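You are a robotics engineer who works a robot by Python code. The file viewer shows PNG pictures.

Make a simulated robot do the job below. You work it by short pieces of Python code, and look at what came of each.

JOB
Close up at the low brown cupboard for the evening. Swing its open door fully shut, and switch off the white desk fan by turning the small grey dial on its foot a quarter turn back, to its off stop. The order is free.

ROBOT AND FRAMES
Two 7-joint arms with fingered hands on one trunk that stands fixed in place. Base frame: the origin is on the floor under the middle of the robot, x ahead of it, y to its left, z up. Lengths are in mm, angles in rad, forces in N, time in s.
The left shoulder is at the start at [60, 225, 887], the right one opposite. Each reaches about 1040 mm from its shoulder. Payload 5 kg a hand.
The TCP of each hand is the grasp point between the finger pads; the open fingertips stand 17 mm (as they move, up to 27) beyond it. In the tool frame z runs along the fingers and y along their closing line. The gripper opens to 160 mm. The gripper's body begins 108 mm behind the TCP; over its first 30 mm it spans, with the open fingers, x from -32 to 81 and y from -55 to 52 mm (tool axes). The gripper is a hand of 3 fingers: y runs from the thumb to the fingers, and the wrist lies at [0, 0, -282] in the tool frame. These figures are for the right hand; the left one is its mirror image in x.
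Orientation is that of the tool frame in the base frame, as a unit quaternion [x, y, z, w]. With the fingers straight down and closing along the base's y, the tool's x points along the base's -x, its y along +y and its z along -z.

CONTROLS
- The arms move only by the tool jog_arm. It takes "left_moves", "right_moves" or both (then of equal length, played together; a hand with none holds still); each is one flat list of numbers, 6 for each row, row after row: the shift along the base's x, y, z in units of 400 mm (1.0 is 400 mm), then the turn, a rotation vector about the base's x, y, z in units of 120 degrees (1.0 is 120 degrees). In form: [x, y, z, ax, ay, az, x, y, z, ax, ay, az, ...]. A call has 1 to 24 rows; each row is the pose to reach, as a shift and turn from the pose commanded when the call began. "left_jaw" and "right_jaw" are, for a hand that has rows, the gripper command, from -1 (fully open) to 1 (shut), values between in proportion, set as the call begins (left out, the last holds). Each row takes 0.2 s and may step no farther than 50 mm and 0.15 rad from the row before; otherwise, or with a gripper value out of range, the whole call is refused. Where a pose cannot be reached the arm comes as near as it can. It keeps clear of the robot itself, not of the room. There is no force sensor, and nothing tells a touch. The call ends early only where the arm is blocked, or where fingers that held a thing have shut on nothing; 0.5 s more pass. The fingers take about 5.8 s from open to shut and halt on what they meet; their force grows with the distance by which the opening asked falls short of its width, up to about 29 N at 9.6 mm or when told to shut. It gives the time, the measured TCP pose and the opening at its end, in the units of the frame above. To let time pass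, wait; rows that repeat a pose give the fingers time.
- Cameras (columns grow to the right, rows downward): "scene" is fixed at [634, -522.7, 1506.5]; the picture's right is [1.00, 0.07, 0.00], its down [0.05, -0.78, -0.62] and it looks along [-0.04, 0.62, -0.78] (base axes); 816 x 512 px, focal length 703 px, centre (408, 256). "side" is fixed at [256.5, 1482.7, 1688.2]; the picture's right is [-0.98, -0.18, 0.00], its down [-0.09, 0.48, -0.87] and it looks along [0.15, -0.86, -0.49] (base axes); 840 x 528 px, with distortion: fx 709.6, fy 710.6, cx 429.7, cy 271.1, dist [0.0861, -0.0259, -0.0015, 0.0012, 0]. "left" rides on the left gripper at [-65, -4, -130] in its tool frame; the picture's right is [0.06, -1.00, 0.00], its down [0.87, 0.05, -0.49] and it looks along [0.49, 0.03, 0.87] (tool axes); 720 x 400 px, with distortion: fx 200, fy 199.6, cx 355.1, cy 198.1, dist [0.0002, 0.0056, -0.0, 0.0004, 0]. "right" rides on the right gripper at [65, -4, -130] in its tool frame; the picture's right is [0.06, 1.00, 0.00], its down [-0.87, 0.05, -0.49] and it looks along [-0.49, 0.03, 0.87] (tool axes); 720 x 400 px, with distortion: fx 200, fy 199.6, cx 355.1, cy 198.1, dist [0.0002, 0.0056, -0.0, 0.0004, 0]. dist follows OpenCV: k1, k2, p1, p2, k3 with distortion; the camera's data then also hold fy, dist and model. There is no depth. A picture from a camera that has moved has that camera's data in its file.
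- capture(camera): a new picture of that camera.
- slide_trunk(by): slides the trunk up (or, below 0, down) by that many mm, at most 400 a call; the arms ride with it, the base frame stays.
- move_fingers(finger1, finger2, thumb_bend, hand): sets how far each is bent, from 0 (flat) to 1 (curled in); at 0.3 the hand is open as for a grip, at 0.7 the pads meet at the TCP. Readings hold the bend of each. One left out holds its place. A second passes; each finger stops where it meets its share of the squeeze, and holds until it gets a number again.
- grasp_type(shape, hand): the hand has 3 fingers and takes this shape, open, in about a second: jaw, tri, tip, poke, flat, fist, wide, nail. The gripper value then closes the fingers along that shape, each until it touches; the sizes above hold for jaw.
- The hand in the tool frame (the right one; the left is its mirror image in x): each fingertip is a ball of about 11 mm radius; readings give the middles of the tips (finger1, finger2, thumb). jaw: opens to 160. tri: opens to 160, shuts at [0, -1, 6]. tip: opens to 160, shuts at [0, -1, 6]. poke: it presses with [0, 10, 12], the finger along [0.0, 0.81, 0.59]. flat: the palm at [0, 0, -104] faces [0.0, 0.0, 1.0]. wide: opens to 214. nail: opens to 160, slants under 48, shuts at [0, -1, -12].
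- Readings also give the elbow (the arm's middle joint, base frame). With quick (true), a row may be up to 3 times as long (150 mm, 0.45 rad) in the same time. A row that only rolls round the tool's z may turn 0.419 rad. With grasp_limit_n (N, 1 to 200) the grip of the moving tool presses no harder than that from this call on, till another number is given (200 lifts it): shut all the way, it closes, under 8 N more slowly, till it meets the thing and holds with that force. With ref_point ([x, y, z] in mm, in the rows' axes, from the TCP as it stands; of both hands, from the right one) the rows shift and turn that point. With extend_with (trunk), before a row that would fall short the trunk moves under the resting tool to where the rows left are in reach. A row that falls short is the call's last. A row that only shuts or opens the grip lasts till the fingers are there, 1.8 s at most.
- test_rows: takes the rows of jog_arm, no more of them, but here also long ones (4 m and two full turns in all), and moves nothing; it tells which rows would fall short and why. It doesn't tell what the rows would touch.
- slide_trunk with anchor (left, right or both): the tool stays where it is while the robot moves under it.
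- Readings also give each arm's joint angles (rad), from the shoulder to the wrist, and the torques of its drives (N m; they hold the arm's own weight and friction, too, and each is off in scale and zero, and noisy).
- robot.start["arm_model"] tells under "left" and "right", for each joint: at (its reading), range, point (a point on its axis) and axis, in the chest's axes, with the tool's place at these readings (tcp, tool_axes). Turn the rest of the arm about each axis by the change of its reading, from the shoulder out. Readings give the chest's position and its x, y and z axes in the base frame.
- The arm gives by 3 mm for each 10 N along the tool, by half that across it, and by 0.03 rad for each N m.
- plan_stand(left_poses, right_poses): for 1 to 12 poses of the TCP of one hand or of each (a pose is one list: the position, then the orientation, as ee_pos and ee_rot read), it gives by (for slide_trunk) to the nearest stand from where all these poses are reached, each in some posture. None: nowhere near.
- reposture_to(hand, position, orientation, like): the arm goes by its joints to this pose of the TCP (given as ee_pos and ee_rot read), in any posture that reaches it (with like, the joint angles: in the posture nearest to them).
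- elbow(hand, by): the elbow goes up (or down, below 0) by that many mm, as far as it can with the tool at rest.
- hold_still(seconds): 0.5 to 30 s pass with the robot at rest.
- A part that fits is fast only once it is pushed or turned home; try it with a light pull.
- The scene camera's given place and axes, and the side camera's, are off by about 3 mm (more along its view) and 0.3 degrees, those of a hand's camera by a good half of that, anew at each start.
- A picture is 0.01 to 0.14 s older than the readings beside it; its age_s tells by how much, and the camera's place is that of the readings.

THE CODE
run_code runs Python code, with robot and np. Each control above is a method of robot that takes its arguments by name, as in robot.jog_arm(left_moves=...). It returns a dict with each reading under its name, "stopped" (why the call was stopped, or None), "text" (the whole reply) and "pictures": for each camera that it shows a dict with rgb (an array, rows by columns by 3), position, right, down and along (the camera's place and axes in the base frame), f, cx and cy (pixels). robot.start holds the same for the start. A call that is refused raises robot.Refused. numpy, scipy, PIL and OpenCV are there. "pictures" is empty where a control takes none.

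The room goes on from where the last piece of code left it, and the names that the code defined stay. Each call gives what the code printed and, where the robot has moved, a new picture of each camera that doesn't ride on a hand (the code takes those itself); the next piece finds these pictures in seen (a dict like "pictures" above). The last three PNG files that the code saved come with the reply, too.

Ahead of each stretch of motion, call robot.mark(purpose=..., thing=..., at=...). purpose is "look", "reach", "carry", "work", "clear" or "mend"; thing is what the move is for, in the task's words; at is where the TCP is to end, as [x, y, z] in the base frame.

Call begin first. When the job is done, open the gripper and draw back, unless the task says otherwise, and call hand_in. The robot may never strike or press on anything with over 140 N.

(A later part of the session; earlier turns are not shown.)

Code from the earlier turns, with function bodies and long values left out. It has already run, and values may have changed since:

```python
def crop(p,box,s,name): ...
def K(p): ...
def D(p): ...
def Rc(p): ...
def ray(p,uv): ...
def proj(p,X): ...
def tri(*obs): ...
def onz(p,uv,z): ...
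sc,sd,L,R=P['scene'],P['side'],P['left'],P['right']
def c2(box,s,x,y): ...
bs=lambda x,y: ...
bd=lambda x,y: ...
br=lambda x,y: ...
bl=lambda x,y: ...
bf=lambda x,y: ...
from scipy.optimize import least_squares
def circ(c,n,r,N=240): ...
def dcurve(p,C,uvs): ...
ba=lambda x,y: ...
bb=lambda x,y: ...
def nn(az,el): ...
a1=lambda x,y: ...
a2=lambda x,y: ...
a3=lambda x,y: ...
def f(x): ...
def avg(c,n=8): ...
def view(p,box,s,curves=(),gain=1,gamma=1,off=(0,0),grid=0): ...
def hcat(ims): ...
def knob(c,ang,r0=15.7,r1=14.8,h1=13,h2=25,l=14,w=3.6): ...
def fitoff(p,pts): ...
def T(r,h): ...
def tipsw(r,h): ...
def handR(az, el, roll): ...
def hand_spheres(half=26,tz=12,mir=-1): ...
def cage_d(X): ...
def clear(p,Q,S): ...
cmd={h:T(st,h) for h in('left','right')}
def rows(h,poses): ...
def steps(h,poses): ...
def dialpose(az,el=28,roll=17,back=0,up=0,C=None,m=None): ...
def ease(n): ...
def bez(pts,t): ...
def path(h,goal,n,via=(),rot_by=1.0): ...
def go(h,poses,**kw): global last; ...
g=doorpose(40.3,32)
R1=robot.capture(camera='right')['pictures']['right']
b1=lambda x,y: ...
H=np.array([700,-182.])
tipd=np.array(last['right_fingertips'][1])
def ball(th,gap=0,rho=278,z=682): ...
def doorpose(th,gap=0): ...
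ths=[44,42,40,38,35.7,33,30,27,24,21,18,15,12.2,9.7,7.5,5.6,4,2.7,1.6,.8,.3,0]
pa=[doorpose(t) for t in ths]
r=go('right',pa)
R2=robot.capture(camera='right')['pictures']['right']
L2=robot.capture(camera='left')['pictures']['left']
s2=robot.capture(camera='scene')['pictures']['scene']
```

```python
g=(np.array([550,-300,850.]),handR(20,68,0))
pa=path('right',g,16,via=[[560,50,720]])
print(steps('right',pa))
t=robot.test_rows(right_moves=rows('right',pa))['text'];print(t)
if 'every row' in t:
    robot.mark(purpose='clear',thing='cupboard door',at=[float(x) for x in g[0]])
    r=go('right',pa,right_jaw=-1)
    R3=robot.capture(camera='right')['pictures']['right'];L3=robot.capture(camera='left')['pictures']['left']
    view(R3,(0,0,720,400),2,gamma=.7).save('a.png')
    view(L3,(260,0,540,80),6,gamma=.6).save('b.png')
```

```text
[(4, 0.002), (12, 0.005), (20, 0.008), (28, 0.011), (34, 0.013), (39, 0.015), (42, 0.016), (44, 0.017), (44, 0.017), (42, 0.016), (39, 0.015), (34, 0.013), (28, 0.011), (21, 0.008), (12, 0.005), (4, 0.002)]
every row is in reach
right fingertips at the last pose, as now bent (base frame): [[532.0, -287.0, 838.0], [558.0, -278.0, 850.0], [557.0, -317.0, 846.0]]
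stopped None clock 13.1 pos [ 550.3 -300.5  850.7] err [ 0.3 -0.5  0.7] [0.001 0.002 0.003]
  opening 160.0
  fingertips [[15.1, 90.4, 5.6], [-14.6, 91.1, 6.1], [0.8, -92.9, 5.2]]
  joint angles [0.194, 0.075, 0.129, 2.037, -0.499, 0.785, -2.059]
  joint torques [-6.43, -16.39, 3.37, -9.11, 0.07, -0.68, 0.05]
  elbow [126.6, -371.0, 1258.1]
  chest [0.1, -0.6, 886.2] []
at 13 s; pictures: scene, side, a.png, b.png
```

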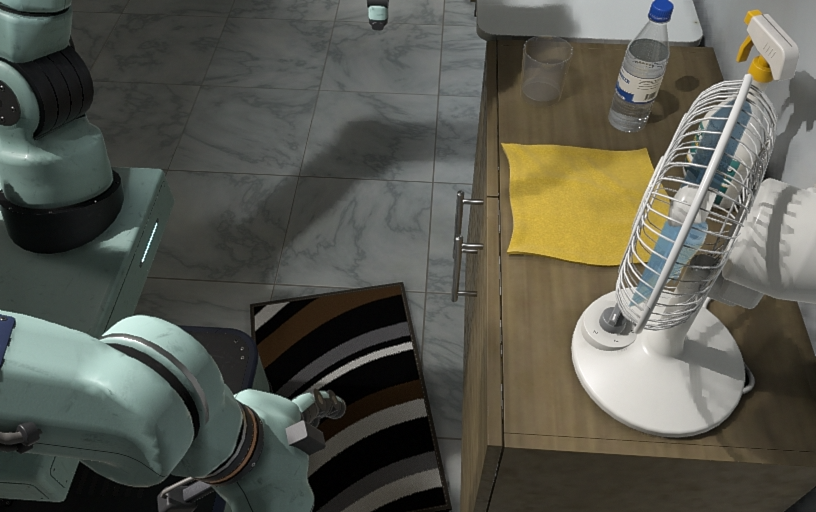

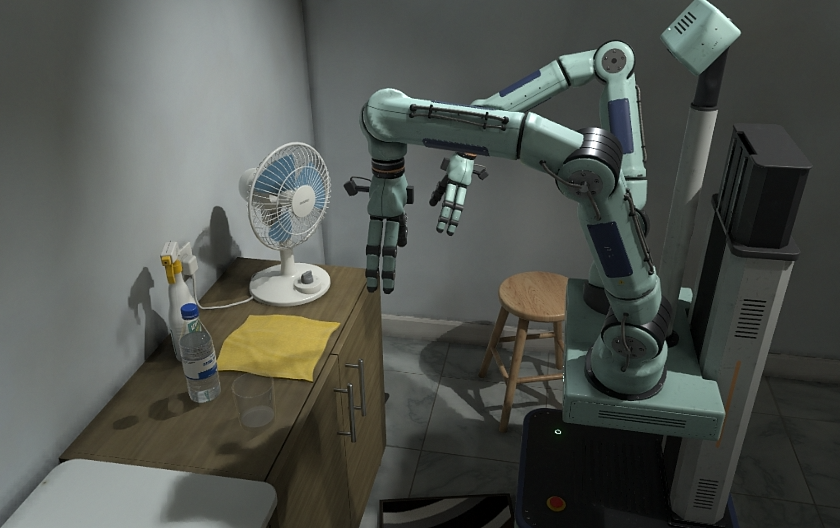

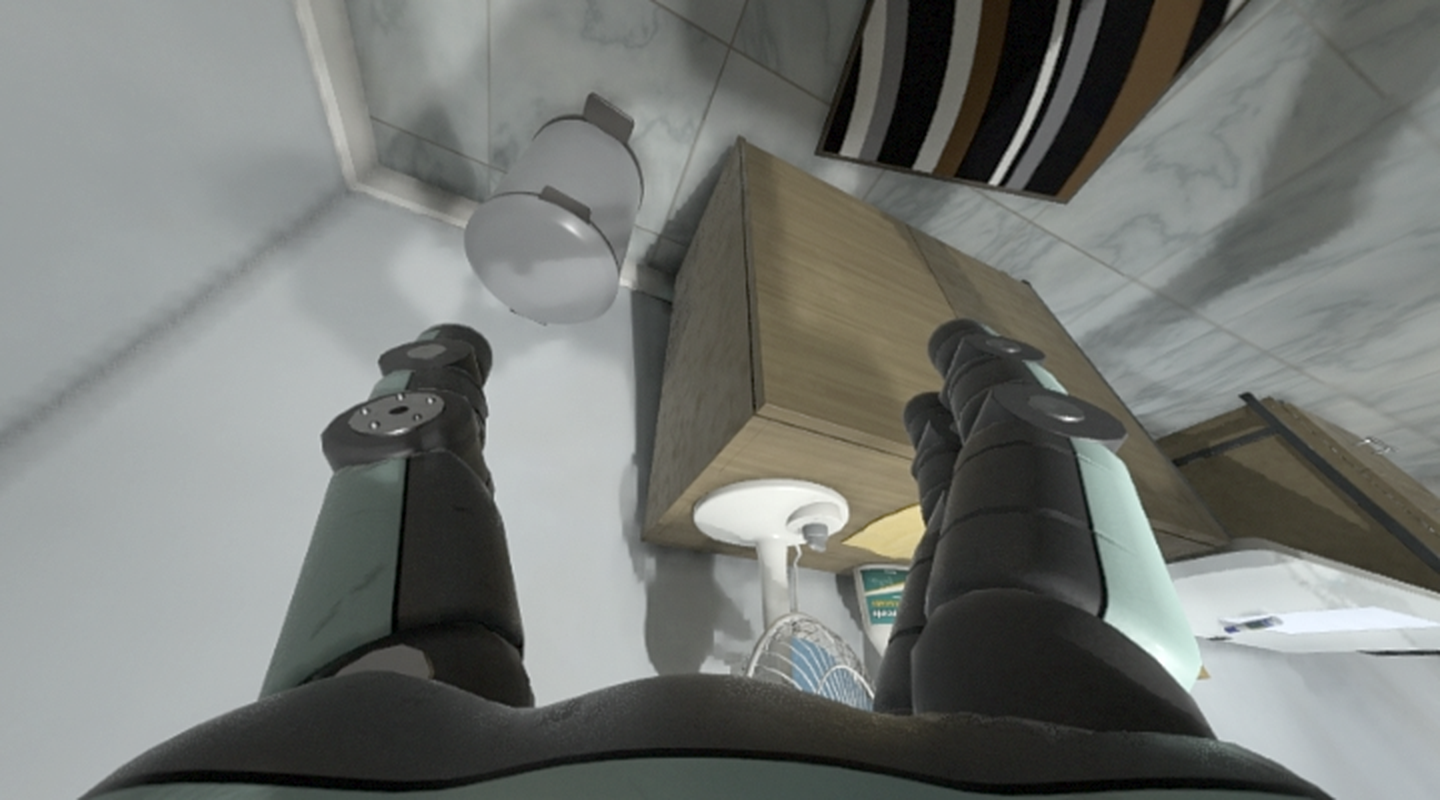

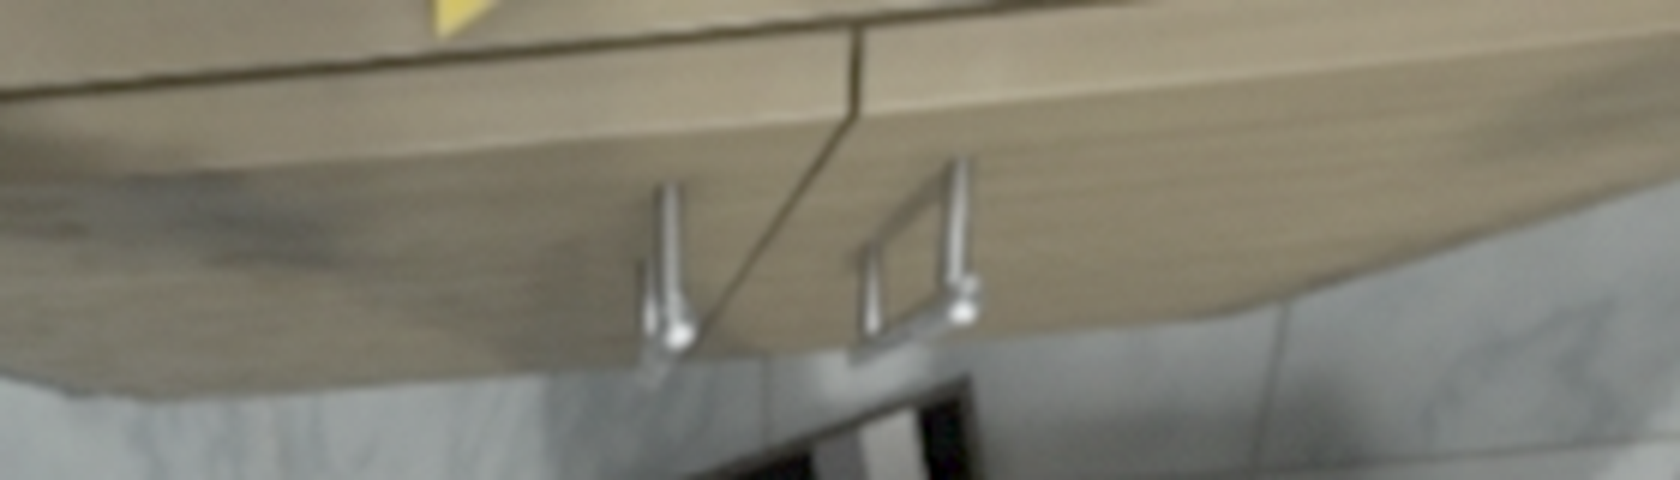

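```python
print('glass',tri((sc,(547,52)),(sd,(253,386))),onz(sc,(541,90),721))
print('bottle',tri((sc,(661,6)),(sd,(190,308))),onz(sc,(628,119),721))
print('spray',tri((sc,(762,68)),(sd,(174,268))))
def hand_spheres(half=26,tz=6,mir=-1):
    S=[]
    for x,sg in((15,1),(-15,1),(0,-1)):
        J=np.array([[half,tz,11],[half+15,-13,14],[half*.6+45,-50,17],[45,-105,16]])
        for a,b in zip(J,J[1:]):
            for t in np.linspace(0,1,5):
                q=a*(1-t)+b*t;S.append([x,sg*q[0],q[1],q[2]])
    for z in(-115,-130,-145):
        for y in(-28,0,28): S.append([0,y,z,35])
    for z in(-160,-180,-200): S.append([0,0,z,37])
    for z in(-230,-260,-290): S.append([0,0,z,55])
    for z in(-128,-150): S.append([-42*mir,0,z,20])
    S+= [[70*mir,-4,-140,22],[45*mir,-4,-142,12],[70*mir,-4,-160,8]]
    return np.array(S,float)
C0=np.array([853.5,-27,771.]); mid=np.array([7.5,-.5,5.5])
S=hand_spheres(37)
for el in(25,28,31):
    print(el,[(az,int(clear(*dialpose(az,el),S))) for az in(-85,-80,-75,-70,-65,-60,-30,10,15,20,25,30,35)])
g=dialpose(-76,back=60,up=8)
pa=path('left',g,22,via=[[790,190,900]],rot_by=1.0)
print(g[0],steps('left',pa))
def cyl_d(X,c,r,top):
    dr=np.linalg.norm(X[:,:2]-c,axis=1)-r;dz=X[:,2]-top
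    return np.where((dr>0)&(dz>0),np.hypot(dr,dz),np.maximum(dr,dz))
for i,(p,Q) in enumerate(pa):
    S=hand_spheres(max(37,91-3*i));X=p+Q.apply(S[:,:3])
    print(p.round(),int(clear(p,Q,S)),int((X[:,2]-S[:,3]).min()),int((cyl_d(X,[800,470],40,830)-S[:,3]).min()),int((cyl_d(X,[940,400],35,950)-S[:,3]).min()))
print(robot.test_rows(left_moves=rows('left',pa))['text'])
```

```text
glass (array([793.6, 461.5, 811.1]), [3.2, 3.2]) [801.2 480.3 721. ]
bottle (array([932.2, 400.5, 937.7]), [3.6, 3.6]) [943.2 413.2 721. ]
spray (array([1038.3,  260.1,  940.2]), [4.2, 4.2])
25 [(-85, 14), (-80, 15), (-75, 16), (-70, 19), (-65, 22), (-60, 25), (-30, 39), (10, 39), (15, 33), (20, 26), (25, 20), (30, 14), (35, 9)]
28 [(-85, 11), (-80, 12), (-75, 14), (-70, 16), (-65, 18), (-60, 21), (-30, 36), (10, 32), (15, 26), (20, 20), (25, 13), (30, 7), (35, 1)]
31 [(-85, 7), (-80, 10), (-75, 11), (-70, 13), (-65, 15), (-60, 18), (-30, 34), (10, 25), (15, 19), (20, 13), (25, 7), (30, 0), (35, -5)]
[838.67641001  25.36661433 816.21221418] [(2, 0.01), (7, 0.028), (11, 0.047), (16, 0.064), (20, 0.08), (23, 0.095), (26, 0.107), (29, 0.118), (31, 0.126), (32, 0.131), (33, 0.134), (33, 0.134), (32, 0.131), (31, 0.126), (29, 0.118), (26, 0.107), (23, 0.095), (20, 0.08), (16, 0.064), (11, 0.047), (7, 0.028), (2, 0.01)]
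[ 546.  304. 1026.] 346 1008 272 339
[ 552.  301. 1023.] 343 1004 265 331
[ 561.  296. 1018.] 338 998 255 317
[ 574.  290. 1011.] 330 989 242 300
[ 590.  282. 1003.] 319 978 227 278
[609. 272. 992.] 305 966 212 254
[630. 260. 981.] 288 953 200 230
[652. 246. 968.] 270 939 187 207
[676. 230. 954.] 251 924 176 188
[699. 213. 939.] 224 909 173 175
[722. 194. 924.] 190 894 178 164
[744. 174. 908.] 157 880 184 161
[764. 154. 893.] 127 866 197 161
[782. 132. 879.] 100 853 208 169
[797. 111. 865.] 78 841 199 173
[810.  91. 853.] 59 831 185 160
[820.  73. 842.] 44 821 171 146
[827.  57. 833.] 33 811 159 133
[833.  43. 826.] 25 803 151 124
[836.  33. 820.] 20 797 147 119
[838.  27. 817.] 18 794 145 117
[839.  25. 816.] 17 792 144 116
every row is in reach
left fingertips at the last pose, as now bent (base frame): [[925.0, 21.0, 850.0], [930.0, 36.0, 825.0], [751.0, 12.0, 791.0]]
at 13 s; pictures: scene, side
```

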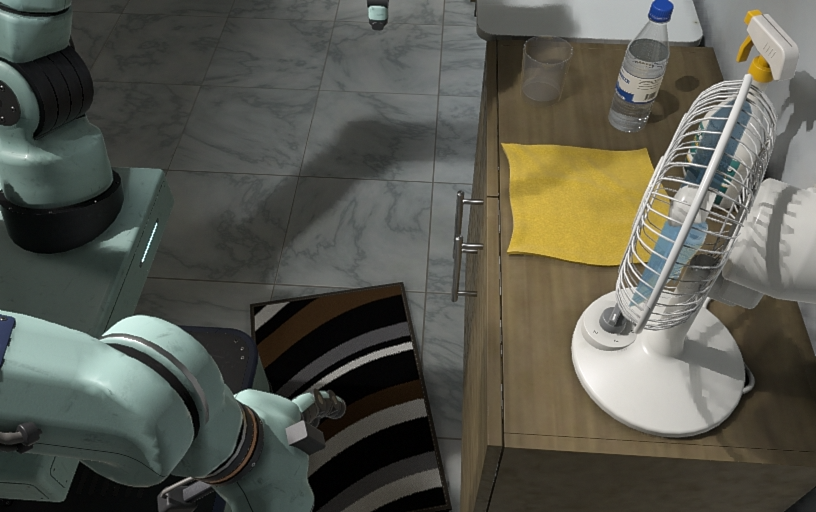

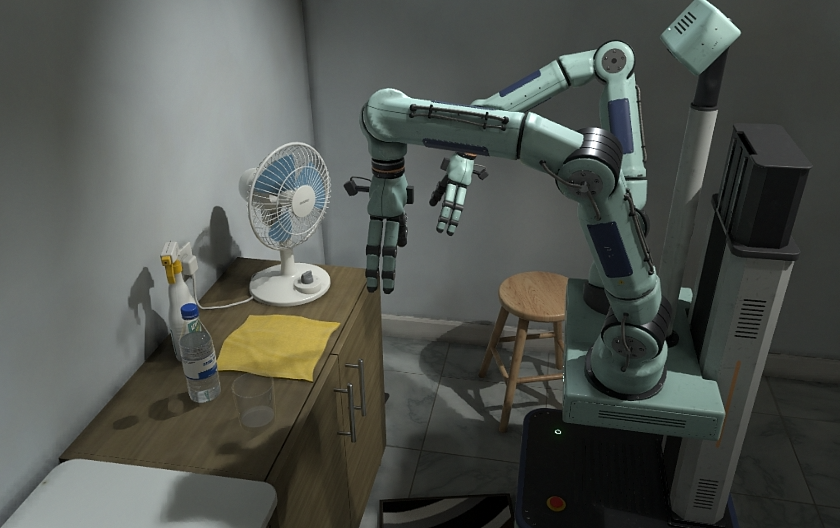

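```python
EL=25
g=dialpose(-74,EL,back=60,up=2)
pa=path('left',g,23,via=[[780,190,860]])
print(g[0],max(s[1] for s in steps('left',pa)),[int(clear(p,Q,hand_spheres(max(37,91-3*i)))) for i,(p,Q) in enumerate(pa)])
t=robot.test_rows(left_moves=rows('left',pa[3::4]+[g,dialpose(-74,EL)]+[dialpose(a,EL) for a in range(-64,27,10)]))['text'];print(t)
if 'every row' in t:
    robot.mark(purpose='reach',thing='grey dial of the desk fan',at=[float(x) for x in g[0]])
    r=go('left',pa,left_jaw=0.375)
    r4=r;L4,s4,R4,d4=avg('left',4),avg('scene',4),avg('right',4),avg('side',4)
    tp=lambda p,r:[(circ(t,t-p['position'],11),'yellow') for t in tipsw(r,'left')]
    k=knob([853.5,-27,759],-113)
    view(L4,(0,0,720,400),2,gamma=.8).save('a.png')
    view(L4,(280,120,440,230),9,k+tp(L4,r)).save('b.png')
    hcat([view(s4,(540,230,660,360),7,k+tp(s4,r)),view(R4,(380,235,460,315),10,k+tp(R4,r))]).save('c.png')
```

```text
[836.3416064   26.61780909 807.31428387] 0.128 [346, 344, 340, 333, 324, 313, 298, 282, 265, 248, 218, 187, 158, 132, 108, 88, 71, 57, 46, 37, 32, 29, 28]
every row is in reach
left fingertips at the last pose, as now bent (base frame): [[837.0, 54.0, 815.0], [822.0, 57.0, 789.0], [885.0, -112.0, 754.0]]
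stopped None clock 17.9 pos [836.4  26.7 808.3] err [0.1 0.1 1. ] [0.003 0.002 0.004]
  opening 49.5
  fingertips [[-14.8, 35.0, 5.4], [14.2, 35.3, 5.5], [0.7, -37.2, 5.5]]
  joint angles [0.288, 1.121, 0.604, 0.944, -0.007, 1.066, -0.571]
  joint torques [-13.22, -21.71, 5.29, -7.3, 1.14, 0.26, 0.12]
  elbow [424.8, 354.0, 993.9]
  chest [-0.1, -0.6, 886.2] []
left None
scene None
right None
side None
at 18 s; pictures: scene, side, a.png, b.png, c.png
```

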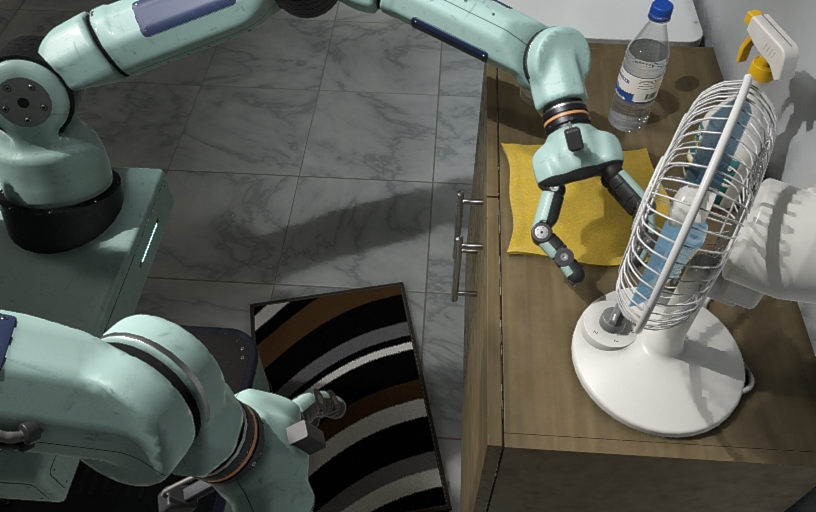

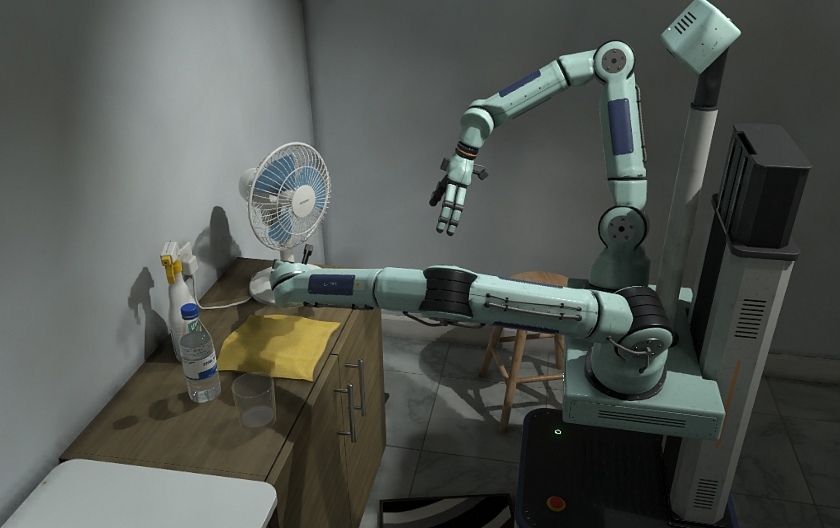

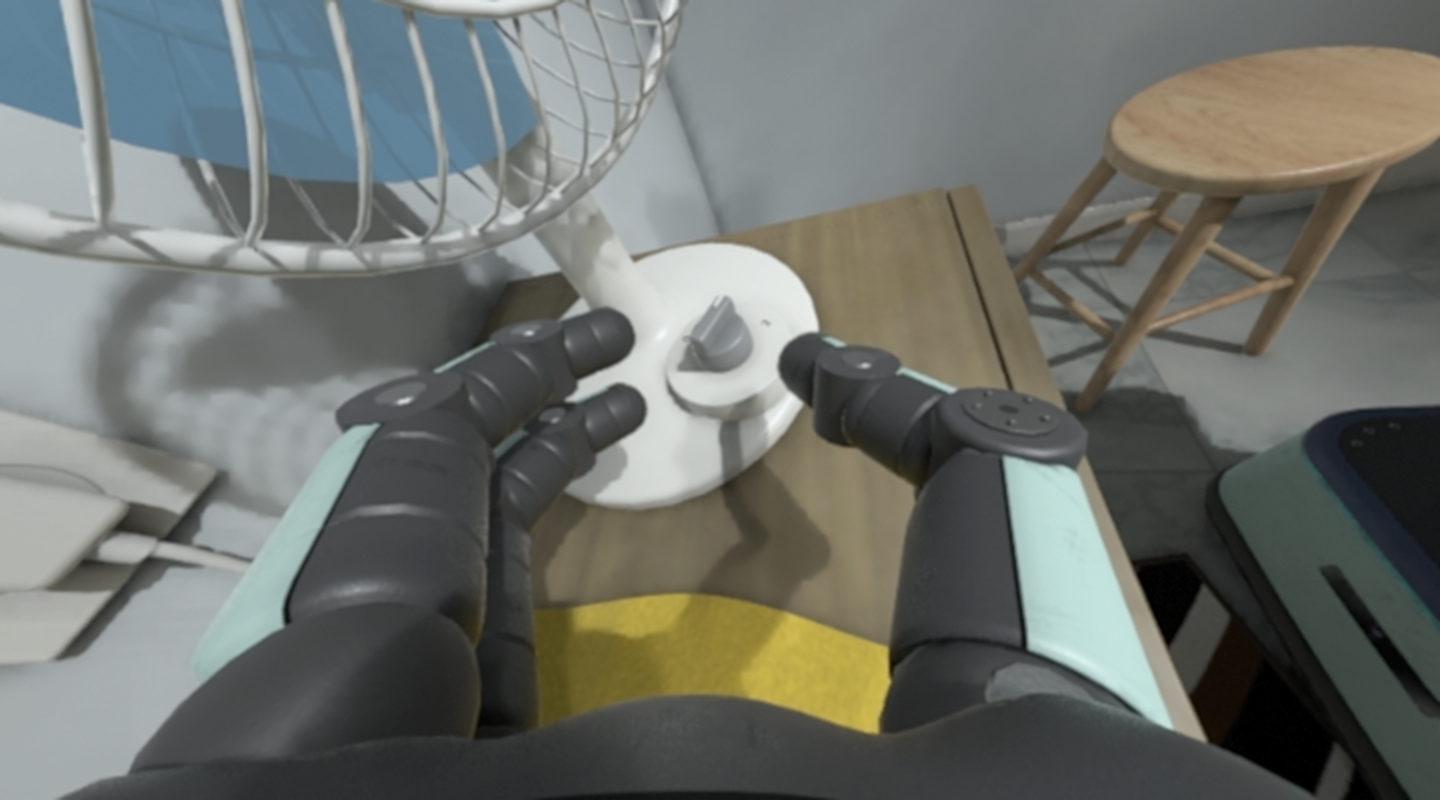

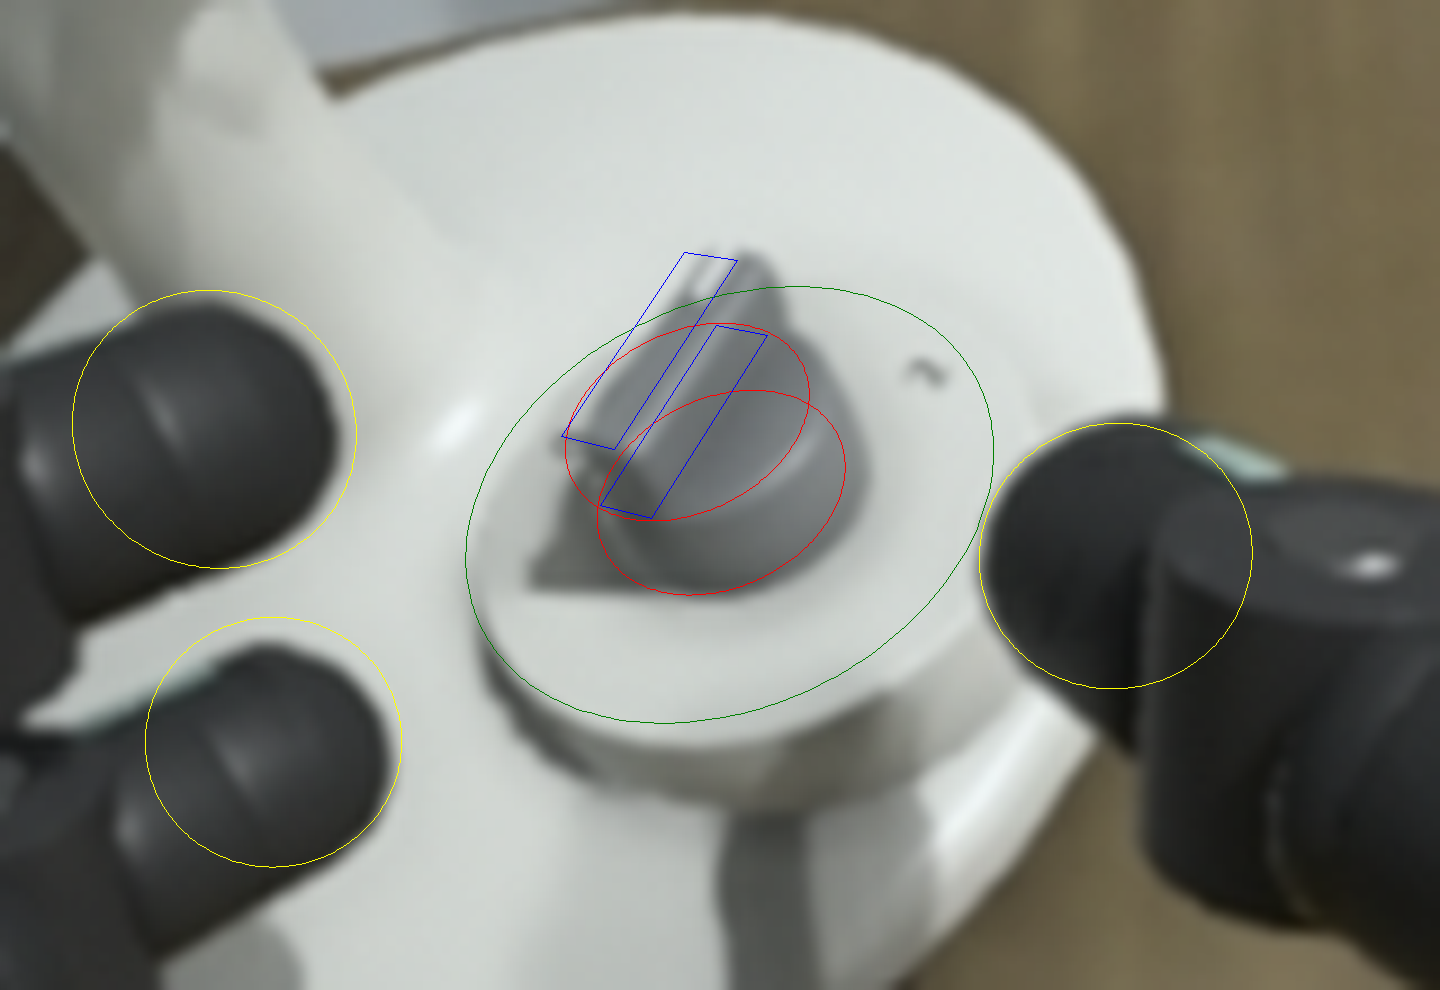

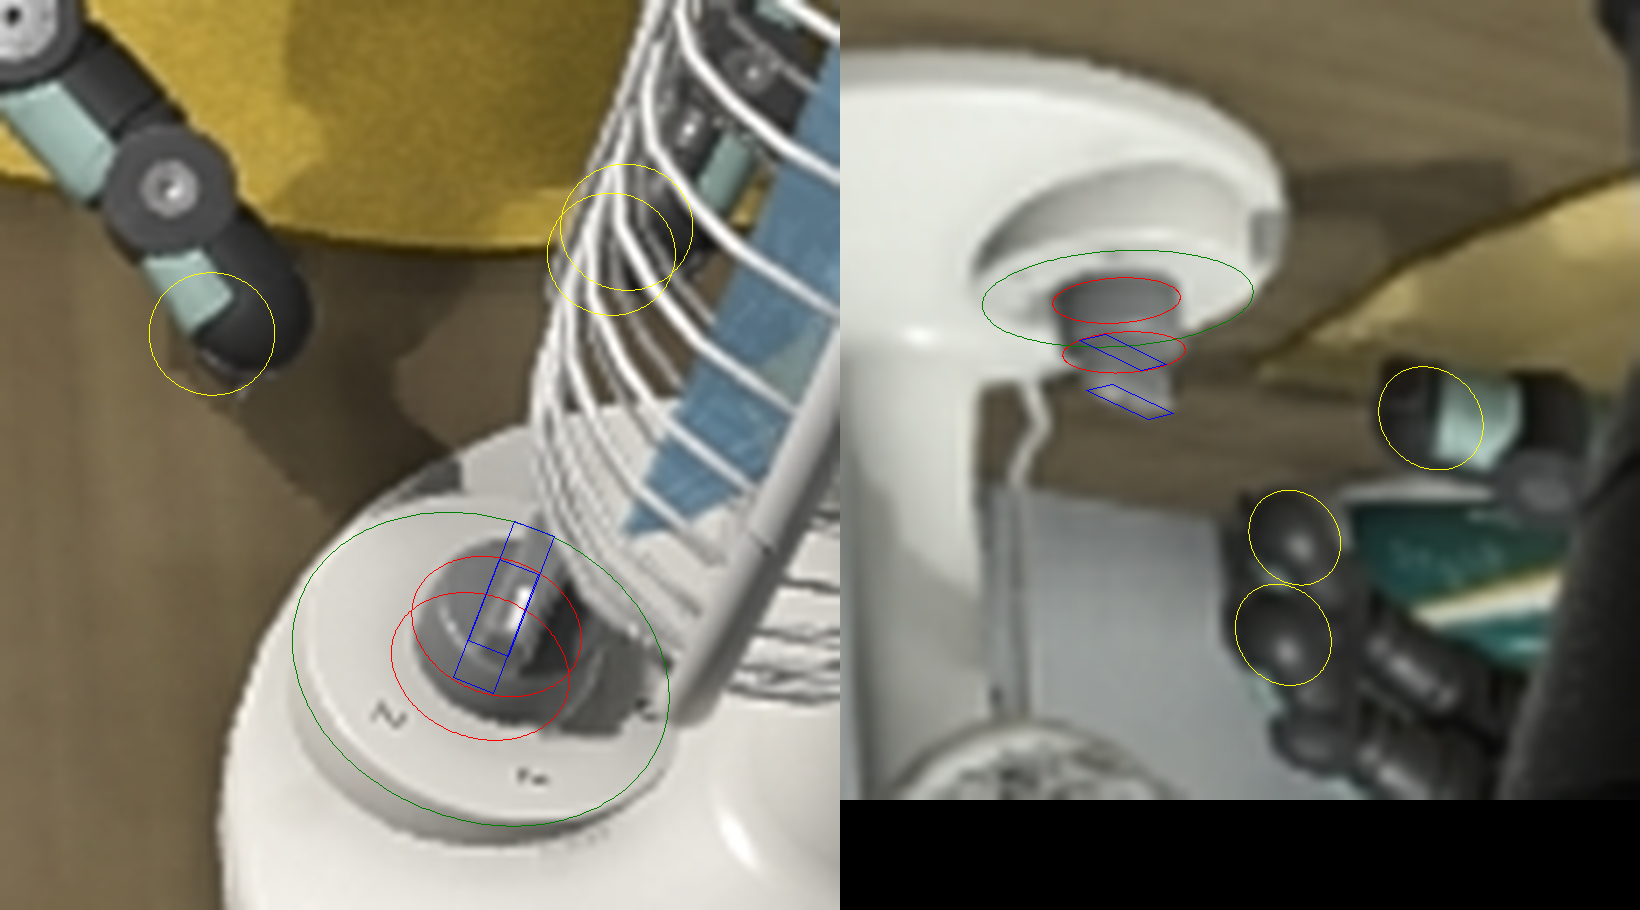

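```python
X0=np.array([853.5,-27,778.])
obs=[(L4,(np.array([21,0])-[-1,5])/9,1/0.8),(s4,(np.array([15,-10])-[38,-22])/7,1/1.5),(R4,(np.array([0,-3])-[-5,-3])/10,1/0.5)]
s=least_squares(lambda d:np.concatenate([w*(proj(p,X0+d)[0]-proj(p,X0)[0]-o) for p,o,w in obs]),[0,0,0.]);print(s.x,s.fun.round(2))
kb=np.array([853.5,-27,759])+s.x;print(kb)
def knob(c,ang,r0=15.7,r1=15,h1=13,h2=25,l=14,w=3.8):
    c=np.array(c,float);a=np.radians(ang);u=np.array([np.cos(a),np.sin(a),0]);v=np.array([-u[1],u[0],0]);z=np.array([0,0,1.])
    cs=[(circ(c,z,r0),'red'),(circ(c+h1*z,z,r1),'red'),(circ(c-3*z,z,33.3),'green')]
    sq=[(1,1),(1,-1),(-1,-1),(-1,1),(1,1)]
    for h in(h1,h2): cs.append((np.array([c+i*l*u+j*w*v+h*z for i,j in sq]),'blue'))
    return cs
k=knob(kb,-113)
hcat([view(L4,(325,140,400,215),9,k,off=(-.1,.55)),view(s4,(575,290,645,360),9,k,off=(38/7,-22/7)),view(R4,(388,245,428,285),14,k,off=(-.5,-.3))]).save('a.png')
print(tipsw(r4,'left'))
```

```text
[-2.72095614 -0.5333473   0.0583144 ] [ 0.16 -0.29  0.75 -1.   -0.05 -0.68]
[850.77904386 -27.5333473  759.0583144 ]
[[868.66309472  20.1679713  828.03892906]
 [873.80033409  33.83387842 802.97996351]
 [802.4418903   16.77261702 795.53779593]]
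at 18 s; pictures: a.png
```

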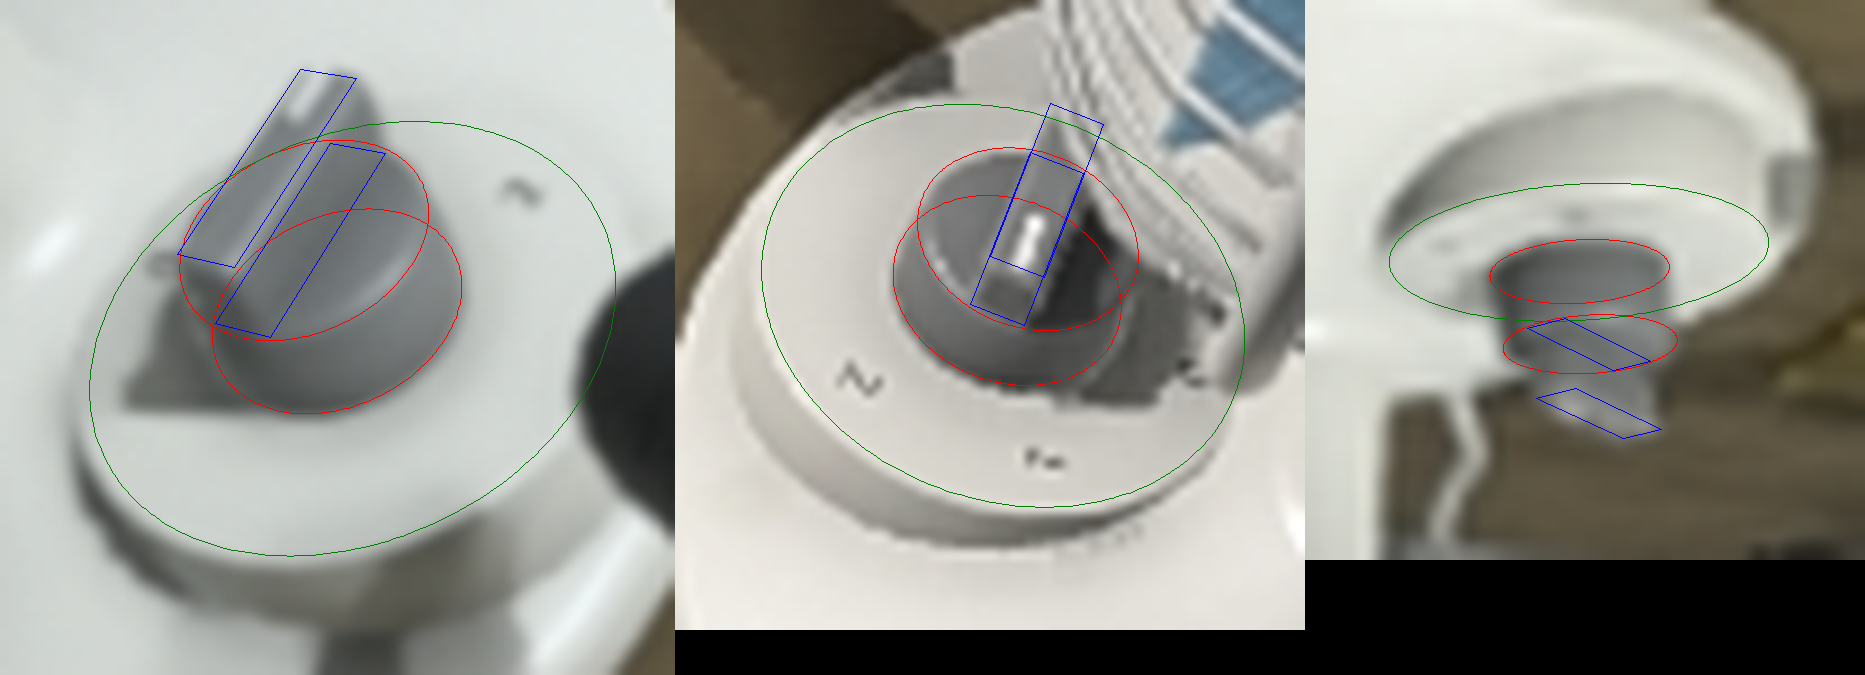

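```python
C0=np.array([850.6,-27.7,769.3]); mid=np.array([7.5,-.3,5.5]); ROLL=14
g=dialpose(-74,EL,ROLL)
pa=path('left',g,8,via=[dialpose(-74,EL,ROLL,back=25,up=4)[0]])
print(steps('left',pa),[int(clear(p,Q,hand_spheres(36))) for p,Q in pa])
robot.mark(purpose='reach',thing='grey dial of the desk fan',at=[float(x) for x in g[0]])
r=go('left',pa,left_jaw=0.44)
def look(r,ang,n=3):
    global Ln,sn,Rn
    Ln,sn,Rn=avg('left',n),avg('scene',n),avg('right',n)
    k=knob(kb,ang)
    print(tipsw(r,'left').round(1))
    hcat([view(Ln,(300,125,420,235),7,k+tp(Ln,r),off=(-.1,.55)),view(Ln,(300,125,420,235),7)]).save('a.png')
    hcat([view(sn,(560,270,660,370),8),view(Rn,(383,240,443,300),13)]).save('b.png')
    view(Ln,(0,0,720,400),1.5,gamma=.8).save('c.png')
look(r,-113)
```

```text
[(2, 0.002), (6, 0.006), (10, 0.008), (11, 0.01), (11, 0.01), (10, 0.008), (6, 0.006), (2, 0.002)] [27, 26, 25, 23, 22, 21, 21, 22]
stopped None clock 19.8 pos [847.8 -26.6 778. ] err [-0.8 -0.3 -0.3] [ 0.006 -0.006 -0.   ]
  opening 44.9
  fingertips [[-15.3, 31.9, 6.0], [15.0, 31.9, 6.1], [0.0, -33.9, 4.8]]
  joint angles [0.204, 1.211, 0.579, 0.869, 0.012, 1.014, -0.508]
  joint torques [-12.61, -23.11, 5.48, -6.92, 1.02, 0.19, 0.02]
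  elbow [440.9, 315.1, 973.2]
  chest [0.0, -0.6, 886.2] []
left None
scene None
right None
[[878.  -33.6 796. ]
 [881.8 -19.6 769.5]
 [816.5 -36.5 768.3]]
at 20 s; pictures: scene, side, a.png, b.png, c.png
```

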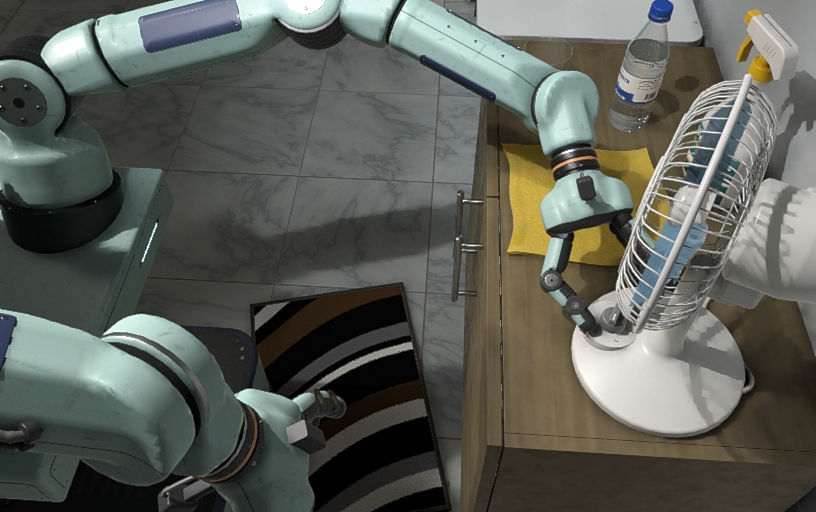

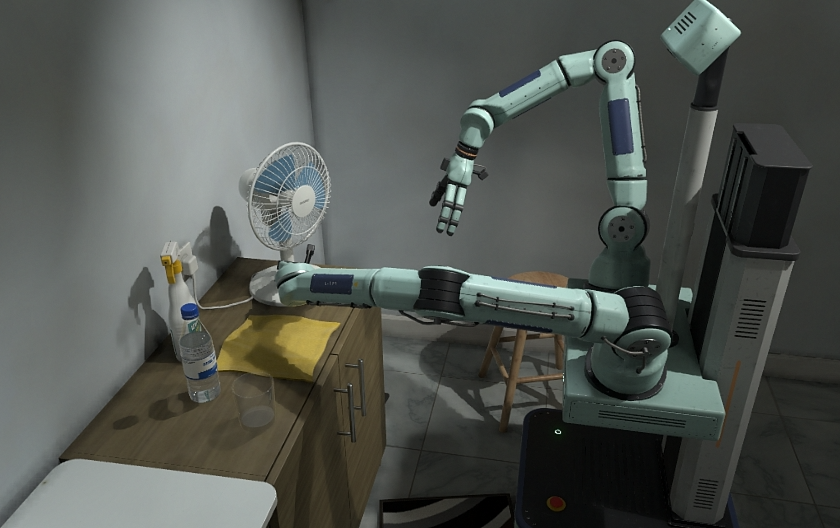

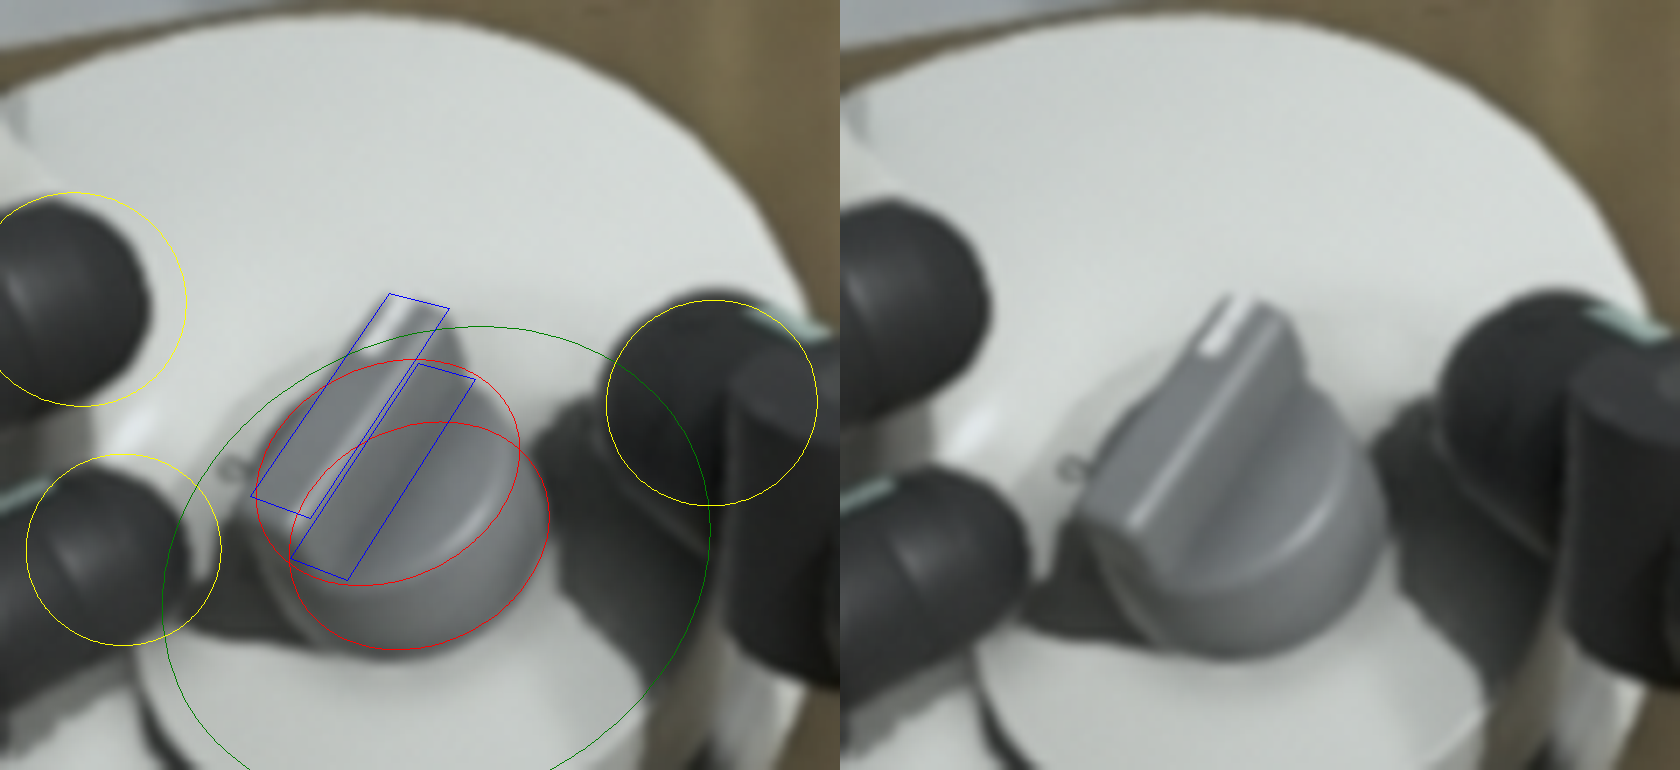

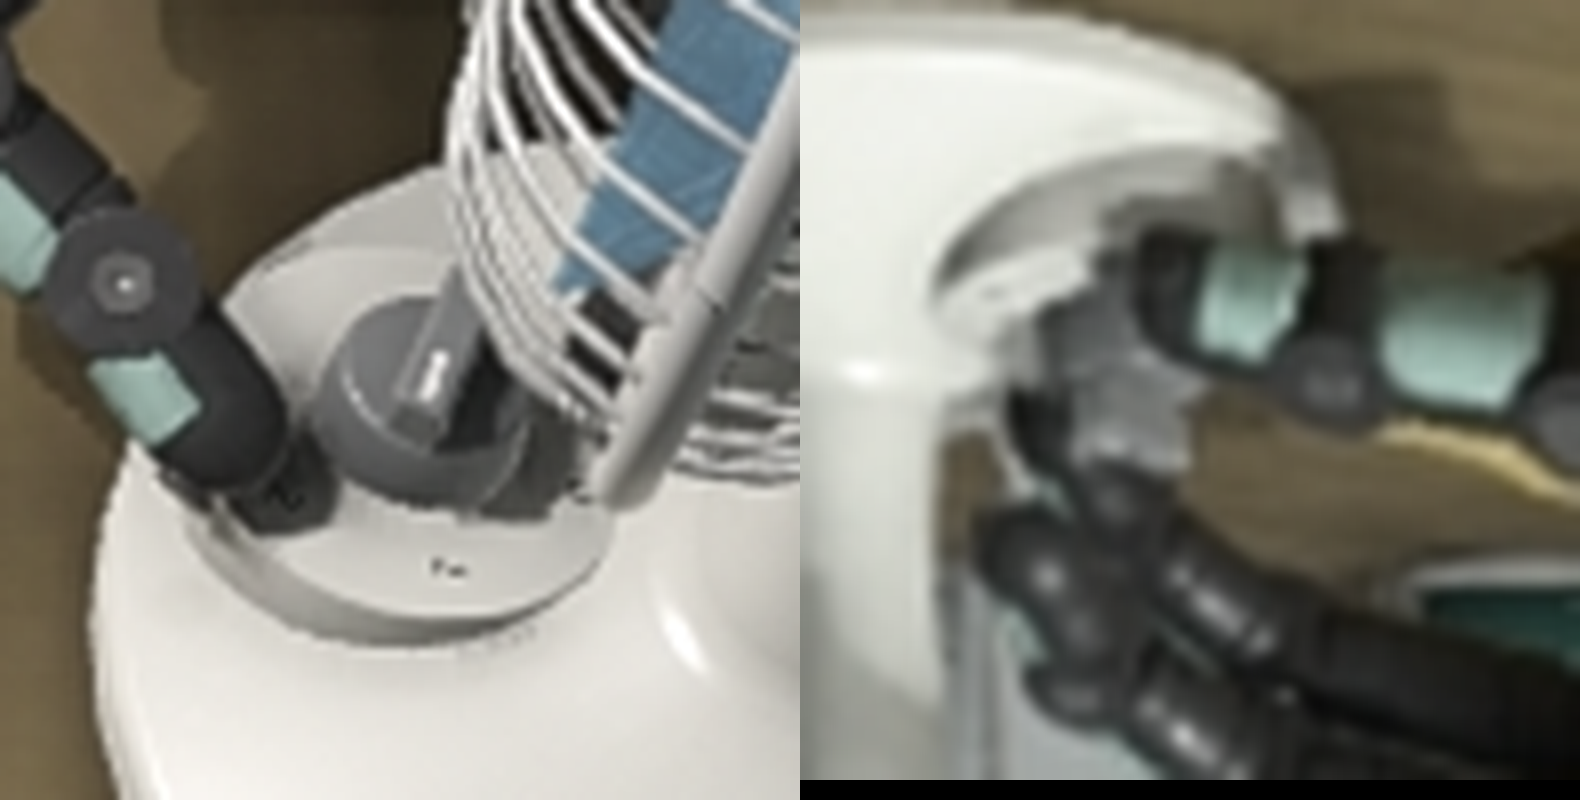

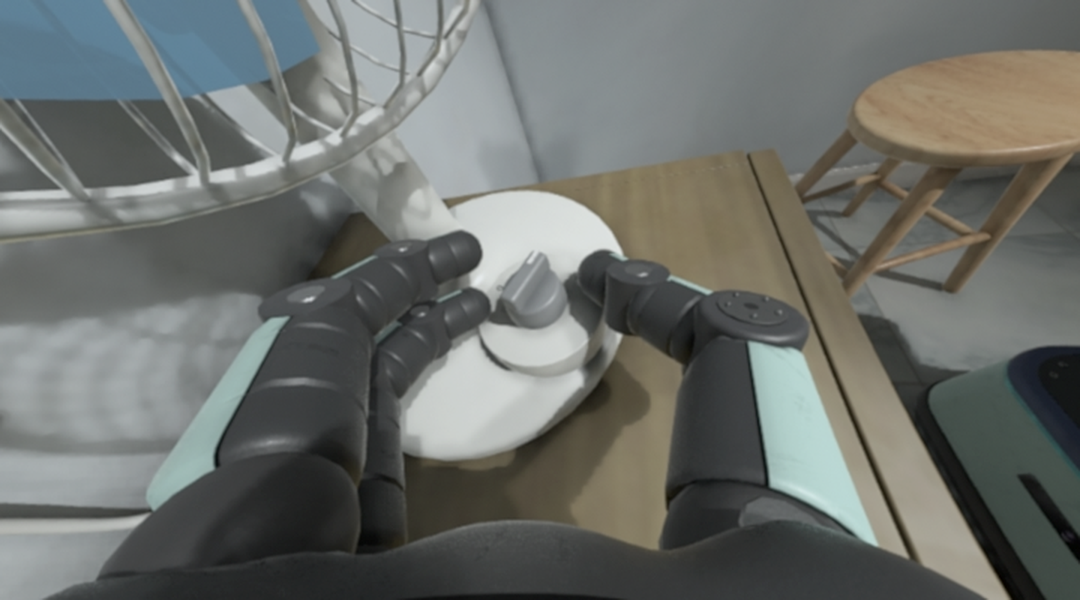

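```python
robot.mark(purpose='work',thing='grey dial of the desk fan',at=[float(x) for x in dialpose(16,EL,ROLL)[0]])
r=go('left',[cmd['left']],left_jaw=0.75,grasp_limit_n=12)
look(r,-113); Lg,sg,rg=Ln,sn,r
```

```text
stopped None clock 21.3 pos [848.1 -26.6 778.8] err [-0.5 -0.3  0.5] [-0.001 -0.002 -0.002]
  opening 26.2
  fingertips [[-15.1, 15.4, 4.2], [14.6, 23.3, 5.6], [-0.3, -22.3, 3.1]]
  joint angles [0.206, 1.213, 0.583, 0.869, 0.014, 1.016, -0.51]
  joint torques [-11.6, -23.68, 4.91, -7.59, 1.23, -0.37, 0.16]
  elbow [443.2, 318.0, 969.8]
  chest [-0.1, -0.6, 886.2] []
left None
scene None
right None
[[862.1 -34.6 793.7]
 [873.7 -20.9 768.7]
 [827.4 -33.2 772.8]]
at 21 s; pictures: scene, side, a.png, b.png, c.png
```

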